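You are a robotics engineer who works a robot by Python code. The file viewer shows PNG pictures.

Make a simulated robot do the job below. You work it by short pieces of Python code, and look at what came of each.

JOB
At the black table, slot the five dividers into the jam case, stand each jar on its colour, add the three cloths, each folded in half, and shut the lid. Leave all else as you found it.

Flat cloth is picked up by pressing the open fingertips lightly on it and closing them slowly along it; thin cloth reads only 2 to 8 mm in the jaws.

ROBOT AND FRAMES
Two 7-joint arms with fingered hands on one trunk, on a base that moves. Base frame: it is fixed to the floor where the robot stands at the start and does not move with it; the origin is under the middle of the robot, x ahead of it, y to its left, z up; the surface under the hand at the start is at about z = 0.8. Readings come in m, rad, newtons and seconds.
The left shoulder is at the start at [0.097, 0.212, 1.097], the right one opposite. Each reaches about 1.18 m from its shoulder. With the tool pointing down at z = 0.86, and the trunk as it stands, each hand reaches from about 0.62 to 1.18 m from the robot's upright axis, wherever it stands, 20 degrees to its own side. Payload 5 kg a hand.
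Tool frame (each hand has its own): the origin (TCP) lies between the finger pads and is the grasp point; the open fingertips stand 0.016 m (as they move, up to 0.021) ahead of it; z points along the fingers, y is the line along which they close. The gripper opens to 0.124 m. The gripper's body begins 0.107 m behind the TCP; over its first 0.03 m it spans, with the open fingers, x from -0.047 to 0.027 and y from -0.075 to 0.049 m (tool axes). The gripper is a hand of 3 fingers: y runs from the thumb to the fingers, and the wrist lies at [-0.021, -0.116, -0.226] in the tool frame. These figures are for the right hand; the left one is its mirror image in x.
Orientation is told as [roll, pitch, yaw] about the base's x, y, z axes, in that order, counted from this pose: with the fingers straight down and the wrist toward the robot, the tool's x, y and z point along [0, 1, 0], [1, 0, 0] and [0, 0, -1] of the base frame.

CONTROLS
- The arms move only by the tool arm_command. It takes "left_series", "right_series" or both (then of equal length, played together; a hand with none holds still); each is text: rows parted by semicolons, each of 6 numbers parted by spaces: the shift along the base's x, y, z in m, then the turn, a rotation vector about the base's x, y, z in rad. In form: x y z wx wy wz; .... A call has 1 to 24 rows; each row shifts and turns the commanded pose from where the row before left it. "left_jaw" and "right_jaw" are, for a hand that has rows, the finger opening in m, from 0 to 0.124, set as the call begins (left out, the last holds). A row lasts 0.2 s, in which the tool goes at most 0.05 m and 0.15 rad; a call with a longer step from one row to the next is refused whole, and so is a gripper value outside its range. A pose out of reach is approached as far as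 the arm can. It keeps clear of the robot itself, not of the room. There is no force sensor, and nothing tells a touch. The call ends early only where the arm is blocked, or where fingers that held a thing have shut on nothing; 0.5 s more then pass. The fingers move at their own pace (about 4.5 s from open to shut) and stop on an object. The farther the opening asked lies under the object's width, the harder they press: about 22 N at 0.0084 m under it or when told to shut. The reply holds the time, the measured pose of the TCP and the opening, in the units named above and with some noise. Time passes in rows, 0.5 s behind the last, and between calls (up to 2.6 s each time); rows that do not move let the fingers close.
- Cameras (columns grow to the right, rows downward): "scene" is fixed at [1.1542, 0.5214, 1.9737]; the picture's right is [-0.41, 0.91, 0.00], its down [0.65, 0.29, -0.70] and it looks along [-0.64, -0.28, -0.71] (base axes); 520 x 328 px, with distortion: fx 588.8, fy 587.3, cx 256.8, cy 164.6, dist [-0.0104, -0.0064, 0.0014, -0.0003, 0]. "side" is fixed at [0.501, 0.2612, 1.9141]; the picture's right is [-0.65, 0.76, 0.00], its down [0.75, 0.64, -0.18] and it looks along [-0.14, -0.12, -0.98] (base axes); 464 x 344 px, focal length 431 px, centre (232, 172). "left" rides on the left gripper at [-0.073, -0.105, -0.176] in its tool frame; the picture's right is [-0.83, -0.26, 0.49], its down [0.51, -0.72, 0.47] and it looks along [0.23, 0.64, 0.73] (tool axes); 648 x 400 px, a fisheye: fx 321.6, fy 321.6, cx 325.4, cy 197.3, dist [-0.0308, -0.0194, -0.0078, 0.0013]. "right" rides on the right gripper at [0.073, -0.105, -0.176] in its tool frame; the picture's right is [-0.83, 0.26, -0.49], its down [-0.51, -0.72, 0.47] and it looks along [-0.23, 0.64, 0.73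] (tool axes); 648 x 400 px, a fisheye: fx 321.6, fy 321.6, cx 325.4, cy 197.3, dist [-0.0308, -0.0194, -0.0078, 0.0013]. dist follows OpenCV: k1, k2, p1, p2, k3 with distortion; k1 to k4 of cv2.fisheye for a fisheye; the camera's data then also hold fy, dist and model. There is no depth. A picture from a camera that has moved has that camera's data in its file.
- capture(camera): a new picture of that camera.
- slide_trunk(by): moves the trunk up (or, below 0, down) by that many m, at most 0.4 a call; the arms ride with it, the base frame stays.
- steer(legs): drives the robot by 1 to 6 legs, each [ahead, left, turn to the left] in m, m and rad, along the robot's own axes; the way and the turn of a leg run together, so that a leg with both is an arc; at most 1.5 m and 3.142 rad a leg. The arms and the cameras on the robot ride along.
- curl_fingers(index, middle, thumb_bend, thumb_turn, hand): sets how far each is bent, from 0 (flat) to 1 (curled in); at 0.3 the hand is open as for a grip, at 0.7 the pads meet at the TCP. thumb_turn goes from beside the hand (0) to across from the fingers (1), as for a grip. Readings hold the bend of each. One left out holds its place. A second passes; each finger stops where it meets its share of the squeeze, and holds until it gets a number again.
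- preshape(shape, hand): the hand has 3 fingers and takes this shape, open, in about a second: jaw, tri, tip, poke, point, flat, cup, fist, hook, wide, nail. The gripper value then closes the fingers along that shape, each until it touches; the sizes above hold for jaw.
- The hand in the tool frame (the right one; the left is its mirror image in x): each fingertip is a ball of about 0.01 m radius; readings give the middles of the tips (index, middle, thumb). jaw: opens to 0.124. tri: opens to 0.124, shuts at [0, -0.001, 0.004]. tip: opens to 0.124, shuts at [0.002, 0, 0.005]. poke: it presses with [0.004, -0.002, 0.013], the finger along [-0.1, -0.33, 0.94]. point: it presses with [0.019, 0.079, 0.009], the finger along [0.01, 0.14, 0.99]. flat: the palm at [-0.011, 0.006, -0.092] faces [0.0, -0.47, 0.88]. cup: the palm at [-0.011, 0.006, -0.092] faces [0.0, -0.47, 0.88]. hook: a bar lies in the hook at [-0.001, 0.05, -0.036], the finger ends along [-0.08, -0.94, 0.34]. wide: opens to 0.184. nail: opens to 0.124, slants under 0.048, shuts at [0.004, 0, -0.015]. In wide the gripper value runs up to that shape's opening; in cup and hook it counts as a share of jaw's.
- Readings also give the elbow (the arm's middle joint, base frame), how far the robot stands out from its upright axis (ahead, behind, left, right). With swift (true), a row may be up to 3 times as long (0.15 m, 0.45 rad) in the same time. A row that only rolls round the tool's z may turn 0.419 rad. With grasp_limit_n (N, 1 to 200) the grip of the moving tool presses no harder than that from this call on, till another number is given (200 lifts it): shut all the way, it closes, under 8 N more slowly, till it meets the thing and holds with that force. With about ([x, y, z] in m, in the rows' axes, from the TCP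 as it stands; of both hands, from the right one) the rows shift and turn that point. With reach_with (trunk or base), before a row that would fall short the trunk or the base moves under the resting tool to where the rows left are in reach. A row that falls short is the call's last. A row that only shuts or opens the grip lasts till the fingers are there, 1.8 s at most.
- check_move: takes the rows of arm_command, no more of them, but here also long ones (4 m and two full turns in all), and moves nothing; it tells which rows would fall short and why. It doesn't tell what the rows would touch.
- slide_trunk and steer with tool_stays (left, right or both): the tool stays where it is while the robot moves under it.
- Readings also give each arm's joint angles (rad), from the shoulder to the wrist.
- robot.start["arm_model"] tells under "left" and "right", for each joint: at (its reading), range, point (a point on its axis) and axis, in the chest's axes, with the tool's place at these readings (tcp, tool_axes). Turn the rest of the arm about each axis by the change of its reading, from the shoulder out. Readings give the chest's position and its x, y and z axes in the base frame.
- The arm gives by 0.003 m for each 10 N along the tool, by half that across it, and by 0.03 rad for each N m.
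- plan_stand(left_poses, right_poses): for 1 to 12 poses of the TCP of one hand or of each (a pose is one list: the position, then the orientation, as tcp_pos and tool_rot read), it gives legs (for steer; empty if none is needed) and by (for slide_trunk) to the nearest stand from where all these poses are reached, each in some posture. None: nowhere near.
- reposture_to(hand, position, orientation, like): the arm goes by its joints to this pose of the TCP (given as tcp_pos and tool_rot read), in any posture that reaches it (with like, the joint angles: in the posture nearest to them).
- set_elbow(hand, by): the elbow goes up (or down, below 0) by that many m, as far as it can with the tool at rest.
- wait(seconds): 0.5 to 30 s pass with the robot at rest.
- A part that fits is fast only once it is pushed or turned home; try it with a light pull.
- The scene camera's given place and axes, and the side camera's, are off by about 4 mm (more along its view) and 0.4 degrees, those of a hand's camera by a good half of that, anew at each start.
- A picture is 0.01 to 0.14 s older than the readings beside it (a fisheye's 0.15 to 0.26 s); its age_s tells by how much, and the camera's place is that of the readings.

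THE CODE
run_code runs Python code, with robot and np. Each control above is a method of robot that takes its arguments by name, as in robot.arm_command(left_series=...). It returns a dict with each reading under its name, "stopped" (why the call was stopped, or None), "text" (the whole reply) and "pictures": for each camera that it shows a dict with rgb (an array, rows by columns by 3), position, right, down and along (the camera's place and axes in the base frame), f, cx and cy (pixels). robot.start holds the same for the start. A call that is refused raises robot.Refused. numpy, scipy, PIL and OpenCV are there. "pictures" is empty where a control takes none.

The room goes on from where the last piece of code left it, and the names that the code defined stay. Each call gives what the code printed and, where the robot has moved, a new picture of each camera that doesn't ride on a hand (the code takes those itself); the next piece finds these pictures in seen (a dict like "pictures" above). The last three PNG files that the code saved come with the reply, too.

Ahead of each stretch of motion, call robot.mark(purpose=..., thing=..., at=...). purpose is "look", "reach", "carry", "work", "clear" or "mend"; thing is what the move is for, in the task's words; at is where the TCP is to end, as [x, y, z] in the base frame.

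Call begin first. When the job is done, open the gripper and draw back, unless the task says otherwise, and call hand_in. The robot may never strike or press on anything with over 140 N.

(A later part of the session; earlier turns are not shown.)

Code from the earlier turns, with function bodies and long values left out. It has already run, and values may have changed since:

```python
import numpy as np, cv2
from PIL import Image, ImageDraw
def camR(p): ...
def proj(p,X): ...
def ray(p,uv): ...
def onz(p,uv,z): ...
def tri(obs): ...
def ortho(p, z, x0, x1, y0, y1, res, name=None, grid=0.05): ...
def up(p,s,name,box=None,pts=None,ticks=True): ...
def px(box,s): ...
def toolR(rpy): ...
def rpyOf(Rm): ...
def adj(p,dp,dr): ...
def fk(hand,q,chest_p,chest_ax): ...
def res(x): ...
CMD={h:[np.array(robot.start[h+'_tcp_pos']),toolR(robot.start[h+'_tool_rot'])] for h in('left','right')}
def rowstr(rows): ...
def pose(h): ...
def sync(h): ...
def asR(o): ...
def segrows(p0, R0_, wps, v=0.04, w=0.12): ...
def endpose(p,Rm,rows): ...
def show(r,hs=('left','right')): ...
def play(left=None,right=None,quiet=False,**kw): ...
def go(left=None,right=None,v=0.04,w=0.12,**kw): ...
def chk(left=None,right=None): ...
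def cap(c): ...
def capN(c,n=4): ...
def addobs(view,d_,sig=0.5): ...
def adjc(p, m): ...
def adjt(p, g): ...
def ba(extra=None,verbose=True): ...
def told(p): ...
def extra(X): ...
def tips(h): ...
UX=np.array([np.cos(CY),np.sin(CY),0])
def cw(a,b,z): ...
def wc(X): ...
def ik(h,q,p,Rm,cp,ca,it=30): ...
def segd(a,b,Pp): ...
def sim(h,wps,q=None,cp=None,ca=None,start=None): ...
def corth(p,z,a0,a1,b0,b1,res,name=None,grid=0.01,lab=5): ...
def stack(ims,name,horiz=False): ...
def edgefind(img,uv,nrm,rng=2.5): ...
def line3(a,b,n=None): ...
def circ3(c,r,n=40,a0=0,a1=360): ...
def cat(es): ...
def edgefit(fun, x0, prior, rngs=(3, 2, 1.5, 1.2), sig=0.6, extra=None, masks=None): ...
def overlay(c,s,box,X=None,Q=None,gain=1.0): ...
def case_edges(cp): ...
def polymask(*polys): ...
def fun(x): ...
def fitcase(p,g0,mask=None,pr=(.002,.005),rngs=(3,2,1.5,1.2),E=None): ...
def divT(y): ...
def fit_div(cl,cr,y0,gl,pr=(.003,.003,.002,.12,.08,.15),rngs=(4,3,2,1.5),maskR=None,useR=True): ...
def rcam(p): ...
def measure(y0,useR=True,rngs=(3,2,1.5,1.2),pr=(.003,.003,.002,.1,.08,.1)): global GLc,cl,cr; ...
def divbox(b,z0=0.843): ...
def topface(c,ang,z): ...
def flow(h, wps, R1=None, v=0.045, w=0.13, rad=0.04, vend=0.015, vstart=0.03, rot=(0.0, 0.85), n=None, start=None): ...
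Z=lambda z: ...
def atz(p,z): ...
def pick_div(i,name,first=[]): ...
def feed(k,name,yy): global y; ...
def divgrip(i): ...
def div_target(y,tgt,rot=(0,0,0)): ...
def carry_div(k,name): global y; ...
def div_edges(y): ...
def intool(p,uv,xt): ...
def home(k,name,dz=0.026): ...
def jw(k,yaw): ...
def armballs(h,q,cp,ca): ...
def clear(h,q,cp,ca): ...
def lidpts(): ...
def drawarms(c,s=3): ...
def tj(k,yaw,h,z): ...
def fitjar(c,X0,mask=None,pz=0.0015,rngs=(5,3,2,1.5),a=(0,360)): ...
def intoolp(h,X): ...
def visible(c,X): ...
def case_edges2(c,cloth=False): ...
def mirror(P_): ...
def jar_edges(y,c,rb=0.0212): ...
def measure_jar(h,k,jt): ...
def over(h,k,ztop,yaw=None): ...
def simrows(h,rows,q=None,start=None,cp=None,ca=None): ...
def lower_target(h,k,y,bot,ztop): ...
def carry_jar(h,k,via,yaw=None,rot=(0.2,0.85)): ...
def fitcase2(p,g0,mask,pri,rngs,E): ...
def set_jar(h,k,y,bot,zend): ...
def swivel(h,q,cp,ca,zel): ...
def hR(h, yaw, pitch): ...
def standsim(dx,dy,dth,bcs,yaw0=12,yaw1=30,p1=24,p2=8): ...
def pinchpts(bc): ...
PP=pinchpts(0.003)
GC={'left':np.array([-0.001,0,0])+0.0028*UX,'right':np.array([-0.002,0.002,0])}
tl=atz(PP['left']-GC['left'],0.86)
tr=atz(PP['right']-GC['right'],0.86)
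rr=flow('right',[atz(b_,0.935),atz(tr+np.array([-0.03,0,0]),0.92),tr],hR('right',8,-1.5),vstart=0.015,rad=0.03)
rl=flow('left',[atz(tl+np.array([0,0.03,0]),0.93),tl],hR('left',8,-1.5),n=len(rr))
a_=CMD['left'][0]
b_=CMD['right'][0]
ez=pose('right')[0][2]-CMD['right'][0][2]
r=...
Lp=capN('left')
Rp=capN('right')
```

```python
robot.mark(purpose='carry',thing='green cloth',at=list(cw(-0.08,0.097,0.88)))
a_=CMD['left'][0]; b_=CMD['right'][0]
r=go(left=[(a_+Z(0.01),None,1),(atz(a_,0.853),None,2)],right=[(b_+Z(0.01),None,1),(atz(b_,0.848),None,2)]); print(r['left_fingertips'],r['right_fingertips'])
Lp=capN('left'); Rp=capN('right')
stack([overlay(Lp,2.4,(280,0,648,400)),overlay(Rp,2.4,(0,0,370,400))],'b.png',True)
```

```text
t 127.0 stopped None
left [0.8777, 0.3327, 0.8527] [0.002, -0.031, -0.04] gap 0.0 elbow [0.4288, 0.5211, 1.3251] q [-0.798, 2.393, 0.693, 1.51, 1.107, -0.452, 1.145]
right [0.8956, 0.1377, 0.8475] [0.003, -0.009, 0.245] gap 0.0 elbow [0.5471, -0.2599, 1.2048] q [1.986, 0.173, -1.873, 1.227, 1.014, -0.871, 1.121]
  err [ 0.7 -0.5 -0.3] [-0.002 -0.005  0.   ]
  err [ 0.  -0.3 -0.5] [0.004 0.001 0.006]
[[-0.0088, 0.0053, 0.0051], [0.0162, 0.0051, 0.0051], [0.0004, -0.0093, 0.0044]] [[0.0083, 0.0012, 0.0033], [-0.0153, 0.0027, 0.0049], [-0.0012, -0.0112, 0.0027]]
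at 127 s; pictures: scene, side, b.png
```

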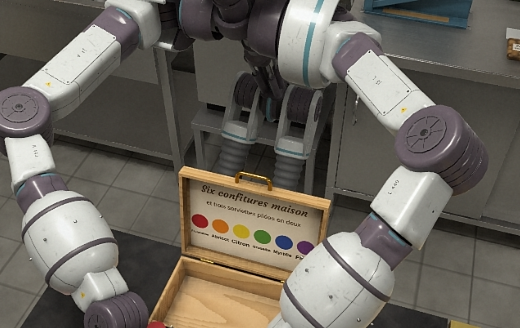

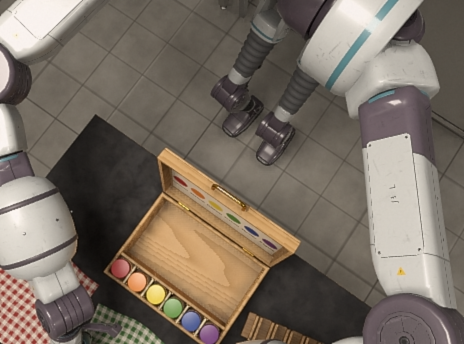

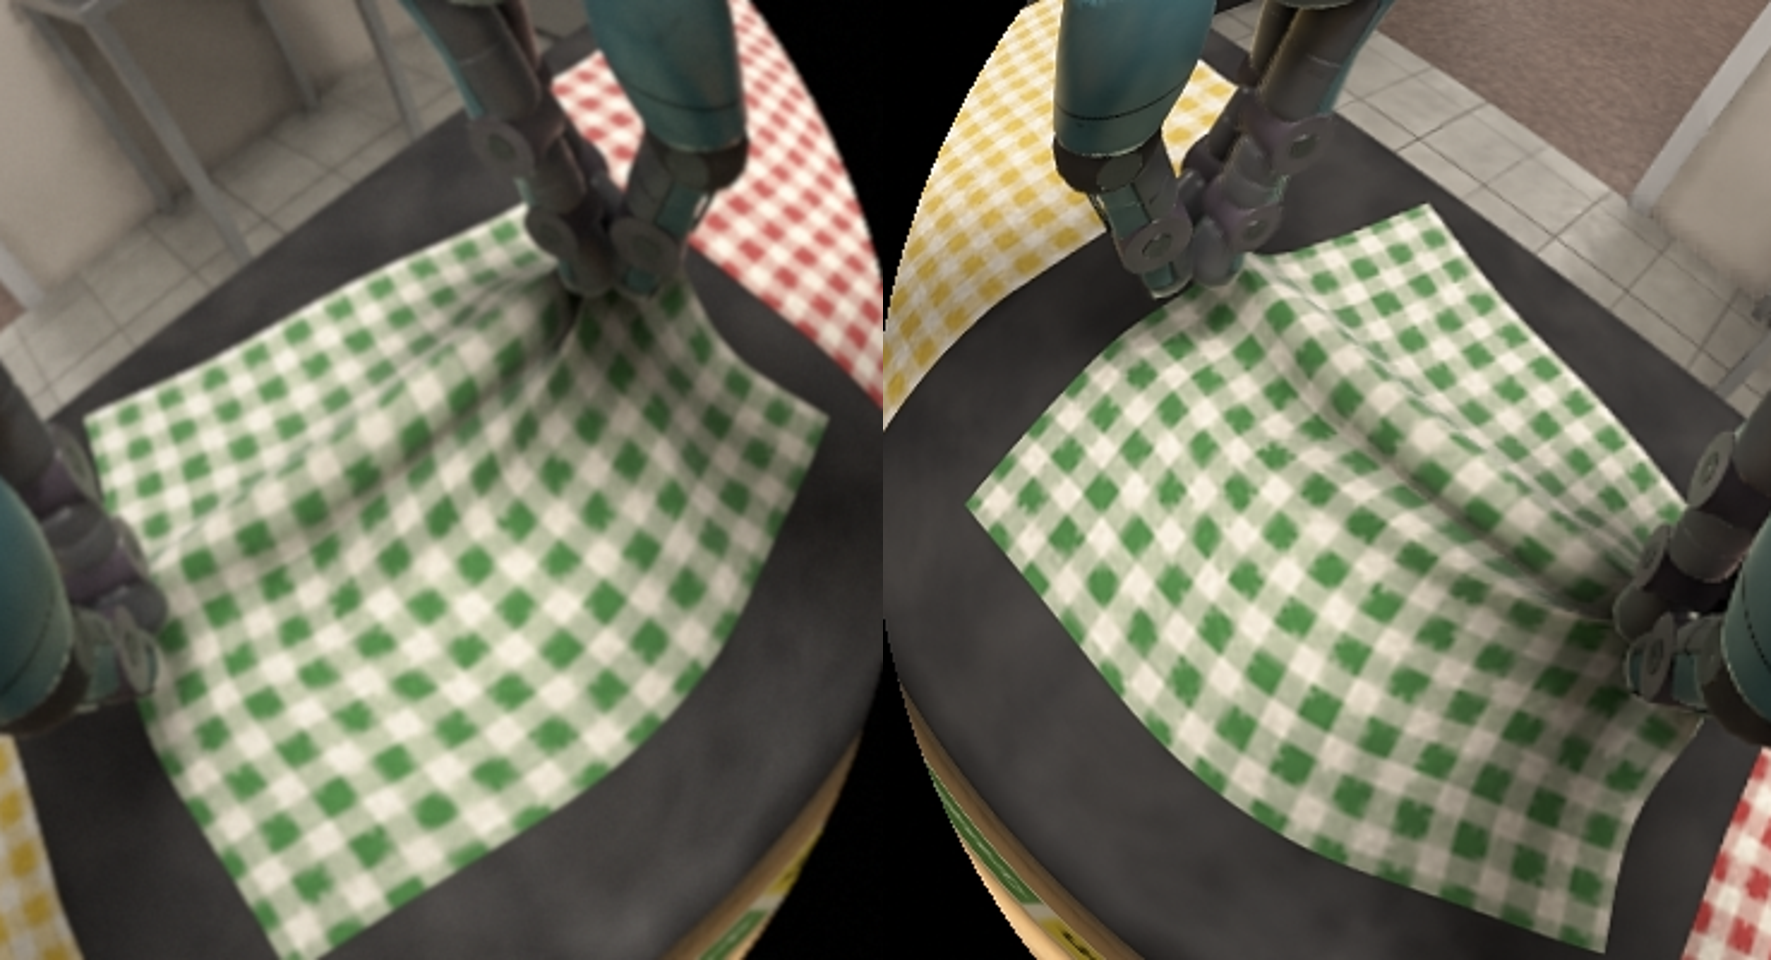

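```python
stack([corth(told(Lp),0.8066,0.05,0.37,-0.17,0.17,0.0004,grid=0.05,lab=1),corth(told(Rp),0.7997,0.05,0.37,-0.17,0.17,0.0004,grid=0.05,lab=1)],'a.png',True)
cl_=told(Lp); cr_=told(Rp)
stack([overlay(cl_,7,(470,50,600,170),tips('right'),gain=1.7),overlay(cr_,7,(70,50,200,170),tips('left'),gain=1.7)],'b.png',True)
print([np.round(wc(t),4) for t in tips('left')],[np.round(wc(t),4) for t in tips('right')])
```

```text
[array([0.2065, 0.0898, 0.8477]), array([0.2098, 0.1146, 0.8478]), array([0.1933, 0.101 , 0.848 ])] [array([ 0.2008, -0.0881,  0.8442]), array([ 0.2057, -0.1112,  0.8426]), array([ 0.1899, -0.0993,  0.8447])]
at 127 s; pictures: a.png, b.png
```

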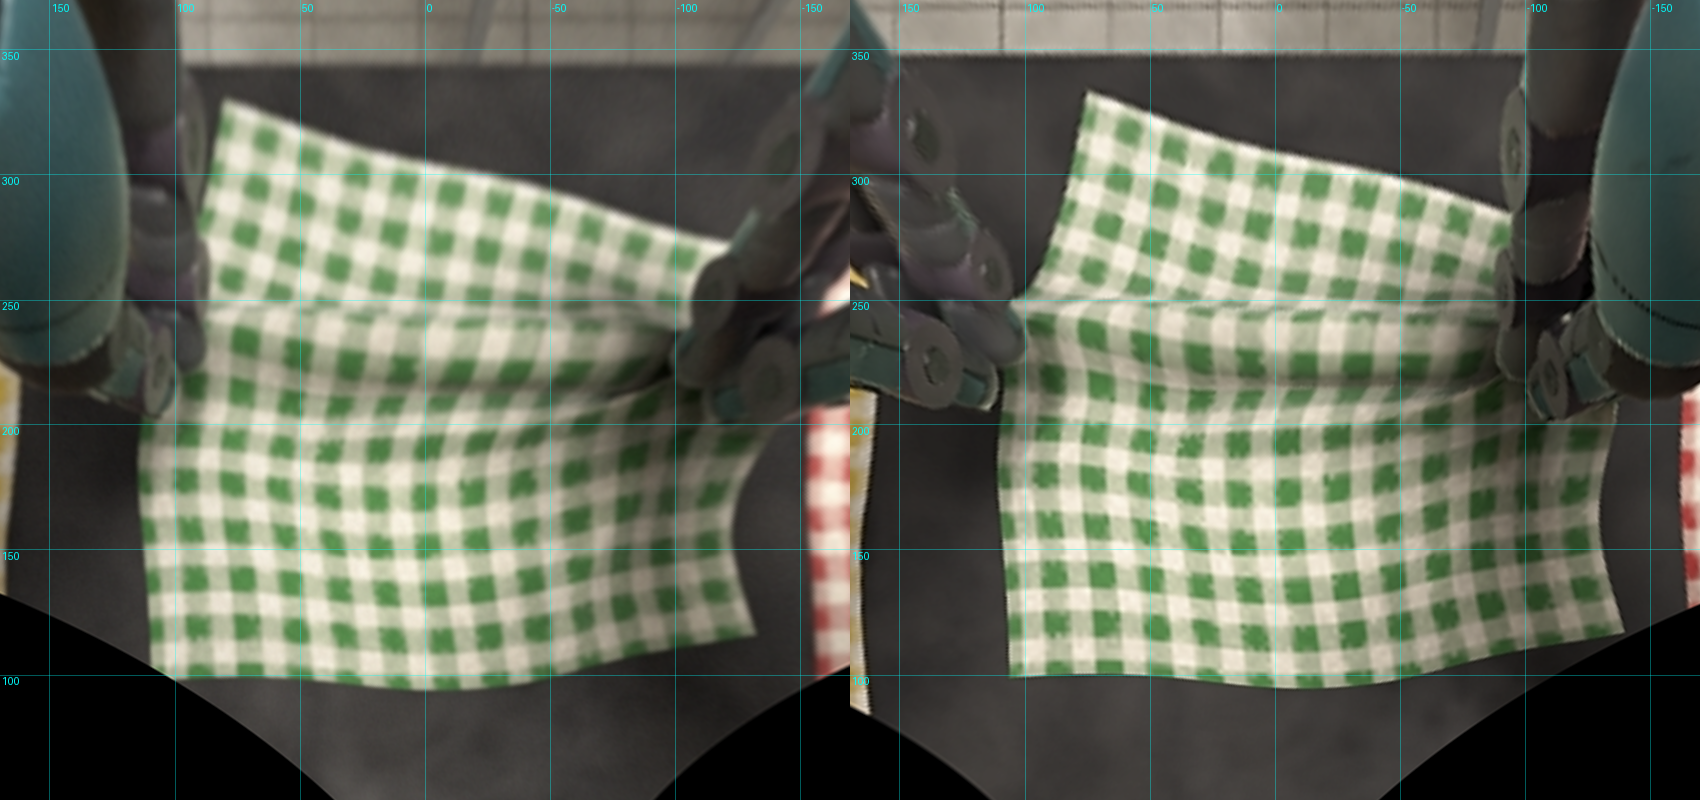

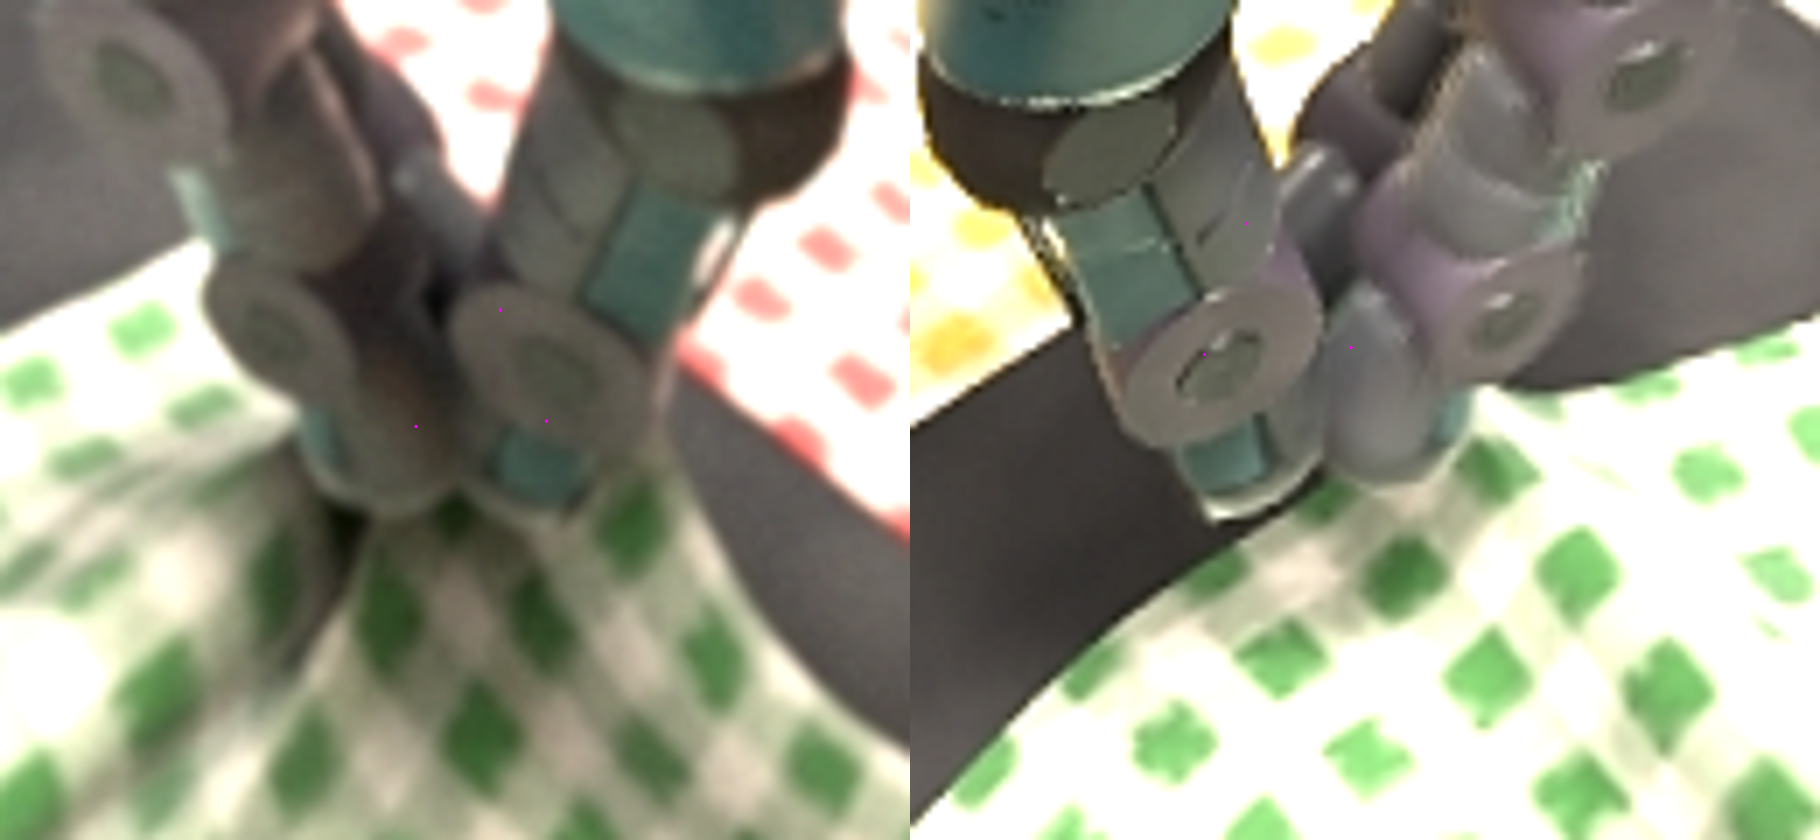

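```python
def camat(h,p,rpy,ref):
    Rm=toolR(rpy); D_=Rm@ref['R'].T; c=dict(ref); c['position']=np.array(p)+D_@(ref['position']-ref['tcp'])
    for k in('right','down','along'): c[k]=D_@np.array(ref[k])
    c['tcp']=np.array(p); c['R']=Rm; return told(c)
cR=camat('right',[0.8953,0.1376,0.8145],[0.003,-0.009,0.245],Rp); cL=camat('left',[0.8778,0.3329,0.8194],[0.002,-0.026,-0.042],Lp)
for c,zc,tp,rpy,ft,obs in((cR,0.7997,[0.8778,0.3329,0.8194],[0.002,-0.026,-0.042],[[-0.0079,0.036,0.0047],[0.0157,0.0356,0.0051],[0.0007,-0.0352,0.0022]],[(166.5,102.5),(153.3,87.5),(88.5,143.8)]),
                         (cL,0.8066,[0.8953,0.1376,0.8145],[0.003,-0.009,0.245],[[0.0077,0.0336,0.0046],[-0.016,0.0347,0.0042],[-0.0006,-0.0358,0.005]],[(492,105),(507,87),(573.3,142.5)])):
    for f,o in zip(ft,obs):
        X=np.array(tp)+toolR(rpy)@np.array(f); dd=ray(c,o); v=X-c['position']; e=(v@dd)*dd-v
        print(np.round(wc(X),4),'ray passes at',np.round(wc(X+e)-wc(X),4),round(np.linalg.norm(e),4))
cR2=camat('right',[0.8948,0.1381,0.8152],[0.003,-0.01,0.245],Rp); cL2=camat('left',[0.8764,0.3321,0.8201],[0.002,-0.03,-0.042],Lp)
f=lambda u,v:((u-883)/2.4-.5,v/2.4-.5); g=lambda u,v:(280+u/2.4-.5,v/2.4-.5)
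print('after closing: near-left',wc(onz(cR2,f(927,425),0.7997)),'far-left',wc(onz(cR2,f(1422,130),0.7997)),'near-right',wc(onz(cL2,g(866,412),0.8066)),'far edge right',wc(onz(cL2,g(462,135),0.8066)))
```

```text
[0.2371 0.0866 0.8156] ray passes at [-0.0049 -0.0119 -0.0112] 0.0171
[0.2401 0.11   0.8153] ray passes at [-0.0031 -0.0135 -0.0123] 0.0186
[0.1678 0.1051 0.8163] ray passes at [-0.0074 -0.0153 -0.0136] 0.0218
[ 0.2327 -0.0841  0.8102] ray passes at [-0.0009  0.0083 -0.0059] 0.0103
[ 0.2372 -0.1074  0.8106] ray passes at [-0.001   0.0069 -0.0061] 0.0093
[ 0.1652 -0.1024  0.8092] ray passes at [-0.0054  0.0066 -0.0069] 0.011
after closing: near-left [0.09954892 0.11908155 0.7997    ] far-left [0.3325607  0.09219105 0.7997    ] near-right [ 0.09918091 -0.12027546  0.8066    ] far edge right [ 0.28987972 -0.11267718  0.8066    ]
at 127 s; pictures: none, as the robot has not moved
```

```python
Lp=capN('left',8); Rp=capN('right',8)
overlay(Lp,7,(430,60,640,240),gain=1.5).save('a.png'); overlay(Rp,6,(150,130,370,380),gain=1.4).save('b.png')
```

```text
at 130 s; pictures: a.png, b.png
```

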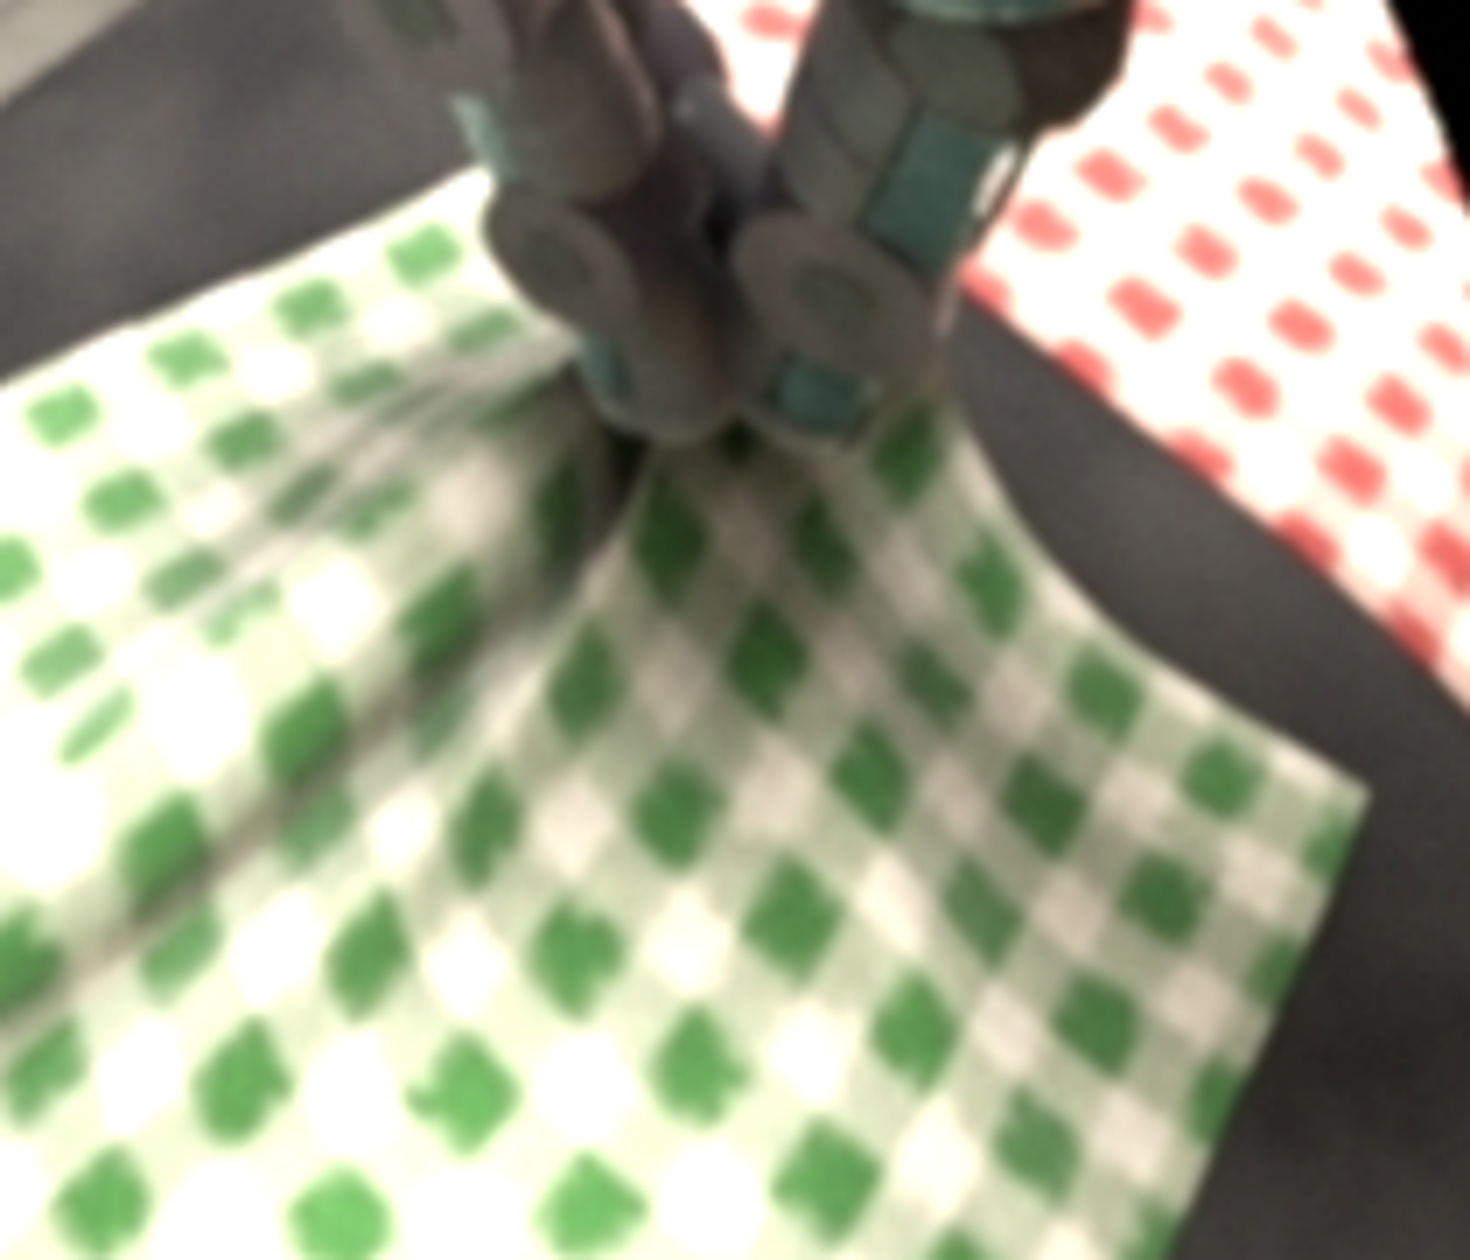

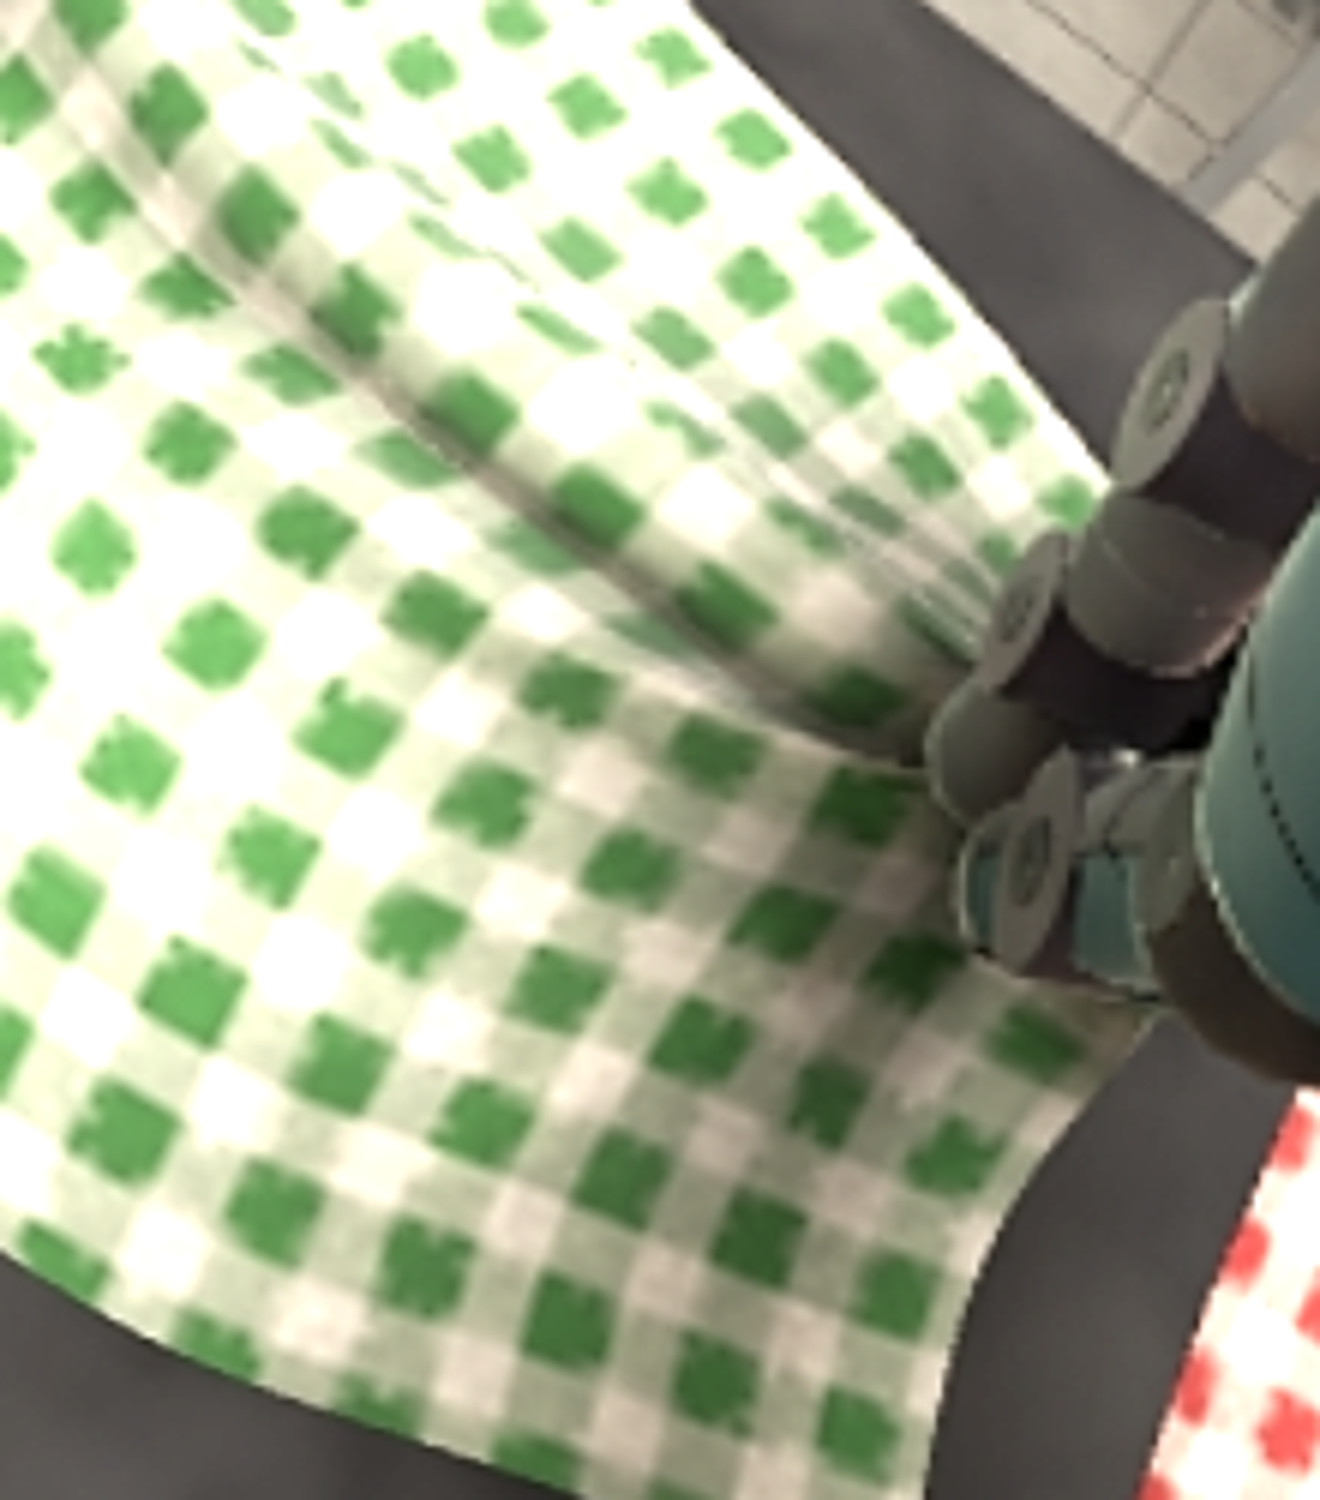

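```python
t=cw(0.2135,0.084,0.85)
robot.mark(purpose='mend',thing='green cloth',at=list(atz(t,0.818)))
r=go(left=[(t,hR('left',6,1.0),3),(atz(t,0.83),None,2),(atz(t,0.8175),None,3)],left_jaw=0.044); print(r['left_fingertips'])
Lp=capN('left'); Rp=capN('right')
overlay(Rp,6,(0,20,220,200),gain=1.2).save('b.png')
```

```text
t 132.2 stopped None
left [0.8912, 0.3184, 0.8196] [-0.002, 0.012, -0.004] gap 0.0422 elbow [0.455, 0.492, 1.308] q [-0.86, 2.468, 0.691, 1.419, 1.189, -0.45, 1.138]
  err [ 0.9 -0.2  2.1] [-0.    -0.005  0.001]
[[-0.0093, 0.0299, 0.0051], [0.0164, 0.0324, 0.0048], [0.0001, -0.0335, 0.004]]
at 132 s; pictures: scene, side, b.png
```

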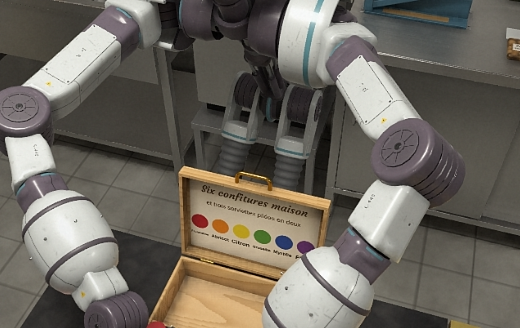

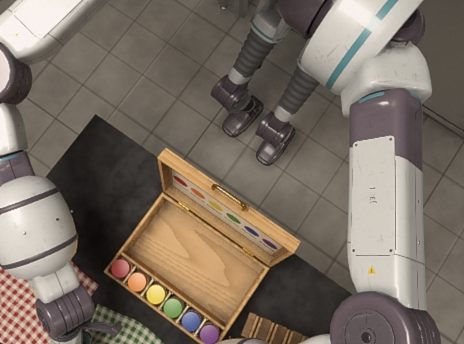

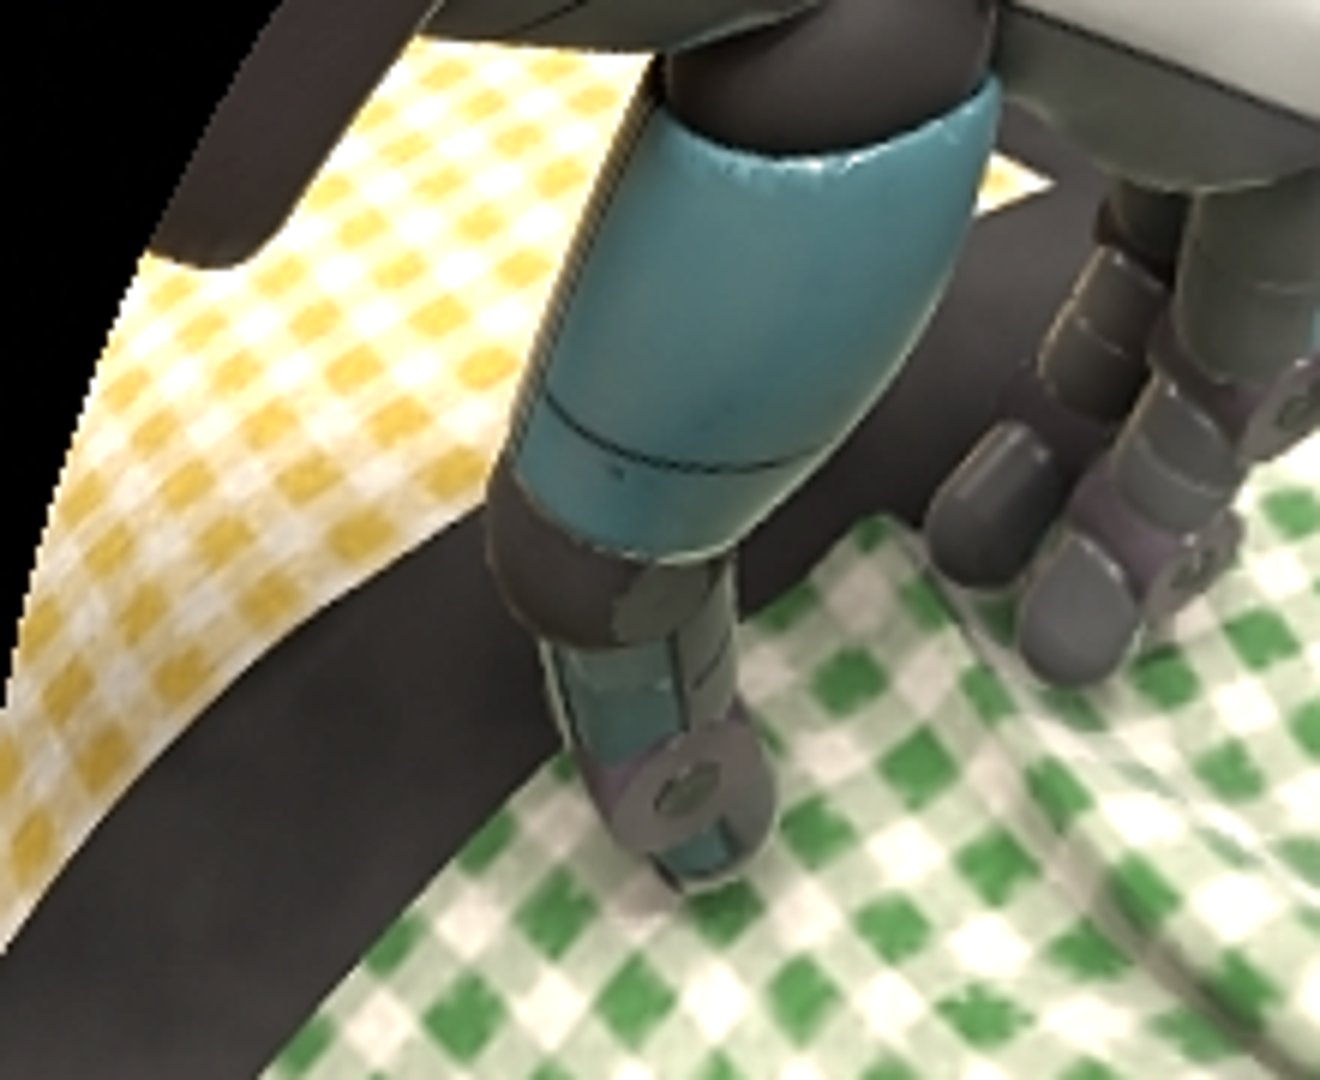

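```python
r=play(left=[np.zeros(6)]*2,left_jaw=0.0,grasp_limit_n=12); print(r['left_fingertips'])
i1=overlay(capN('right'),4,(0,20,220,220),gain=1.2)
a_=CMD['left'][0]
r=go(left=[(a_+Z(0.01),None,1),(atz(a_,0.853),None,2)]); print(r['left_fingertips'],r['right_fingertips'])
Lp=capN('left'); Rp=capN('right')
stack([i1,overlay(Rp,4,(0,20,220,220),gain=1.2)],'a.png',True)
stack([overlay(Lp,2.4,(280,0,648,400)),overlay(Rp,2.4,(0,0,370,400))],'b.png',True)
```

```text
t 137.8 stopped None
left [0.8922, 0.3176, 0.8202] [0.0, 0.012, -0.005] gap 0.0 elbow [0.4559, 0.4911, 1.3089] q [-0.859, 2.47, 0.691, 1.417, 1.192, -0.45, 1.134]
  err [ 1.9 -1.   2.7] [ 0.002 -0.005  0.   ]
[[-0.0078, 0.0107, 0.0044], [0.0153, 0.0072, 0.0043], [-0.001, -0.0083, 0.0035]]
t 138.9 stopped None
left [0.8907, 0.3185, 0.8531] [-0.002, 0.016, -0.003] gap 0.0 elbow [0.4469, 0.4972, 1.3301] q [-0.799, 2.457, 0.684, 1.45, 1.257, -0.478, 1.082]
  err [ 0.4 -0.1  0.1] [-0.    -0.001  0.002]
[[-0.0098, 0.0119, 0.0046], [0.0153, 0.0063, 0.0052], [-0.0005, -0.0063, 0.0044]] [[0.0083, 0.0012, 0.0033], [-0.0148, 0.0038, 0.0049], [-0.0014, -0.0103, 0.0021]]
at 139 s; pictures: scene, side, a.png, b.png
```

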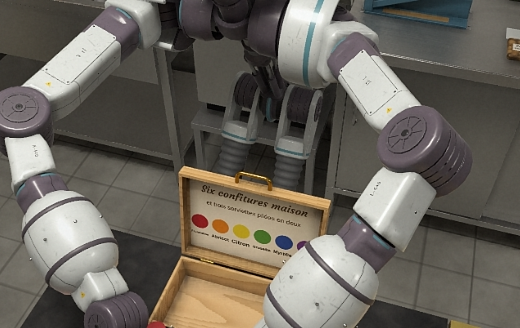

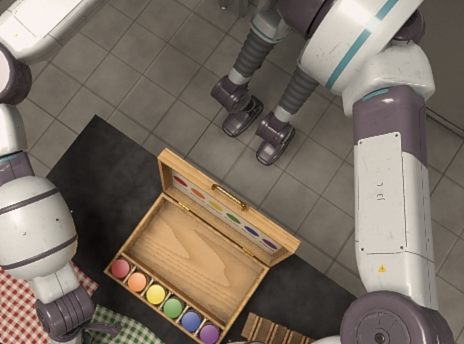

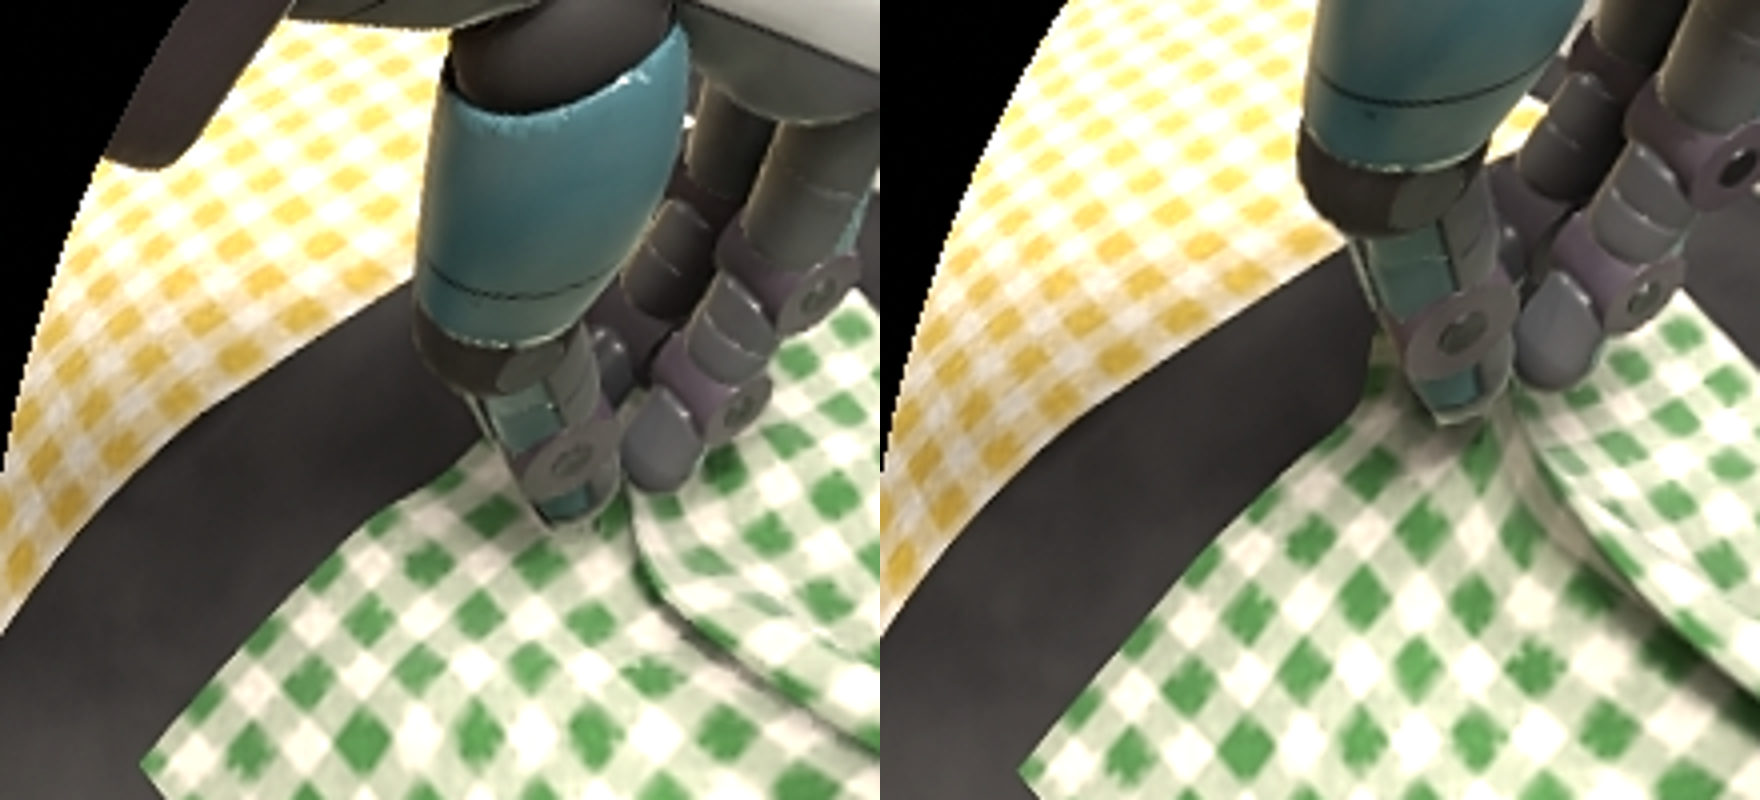

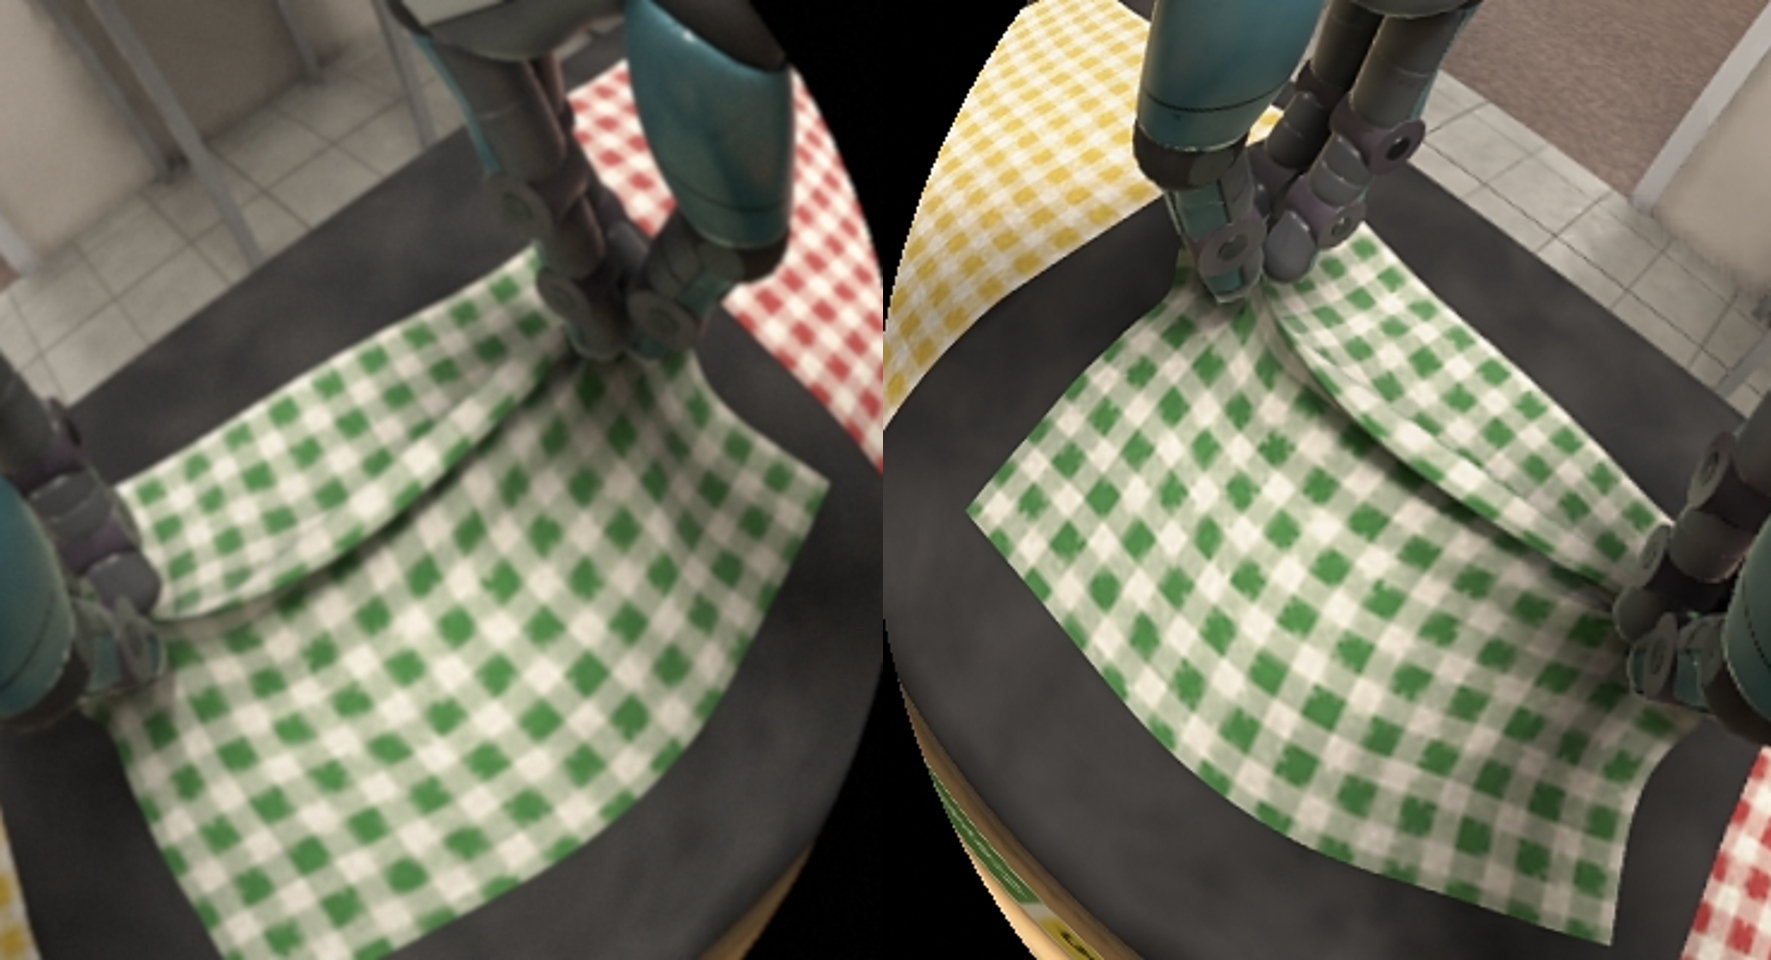

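```python
robot.mark(purpose='carry',thing='green cloth',at=list(cw(-0.08,0.095,0.88)))
a_=CMD['left'][0]; b_=CMD['right'][0]
rl=flow('left',[cw(0.2,0.093,0.96),cw(0.13,0.094,1.045)],hR('left',10,3),vstart=0.012,v=0.028,vend=0.01)
rr=flow('right',[cw(0.203,-0.096,0.955),cw(0.135,-0.096,1.04)],hR('right',10,3),vstart=0.012,v=0.028,vend=0.01,n=len(rl))
r=play(left=rl,right=rr); print(r['left_fingertips'],r['right_fingertips'])
Lp=capN('left'); Rp=capN('right')
stack([overlay(Lp,2.4,(280,0,648,400)),overlay(Rp,2.4,(0,0,370,400))],'b.png',True)
```

```text
t 141.3 stopped None
left [0.8063, 0.3204, 1.0453] [-0.014, 0.049, -0.075] gap 0.0 elbow [0.3419, 0.5719, 1.4071] q [-0.475, 2.238, 0.764, 1.738, 1.482, -0.757, 0.794]
right [0.83, 0.1313, 1.0399] [0.012, 0.049, 0.277] gap 0.0 elbow [0.534, -0.3121, 1.3191] q [2.218, 0.284, -1.765, 1.487, 1.244, -1.093, 1.059]
  err [0.1 0.2 0.3] [-0.005 -0.002  0.001]
  err [-0.1 -0.4 -0.1] [ 0.003 -0.002  0.003]
[[-0.0098, 0.0119, 0.0046], [0.0153, 0.0063, 0.0052], [-0.0005, -0.0063, 0.0044]] [[0.0083, 0.0012, 0.0033], [-0.0148, 0.0038, 0.0049], [-0.0014, -0.0103, 0.0021]]
at 141 s; pictures: scene, side, b.png
```

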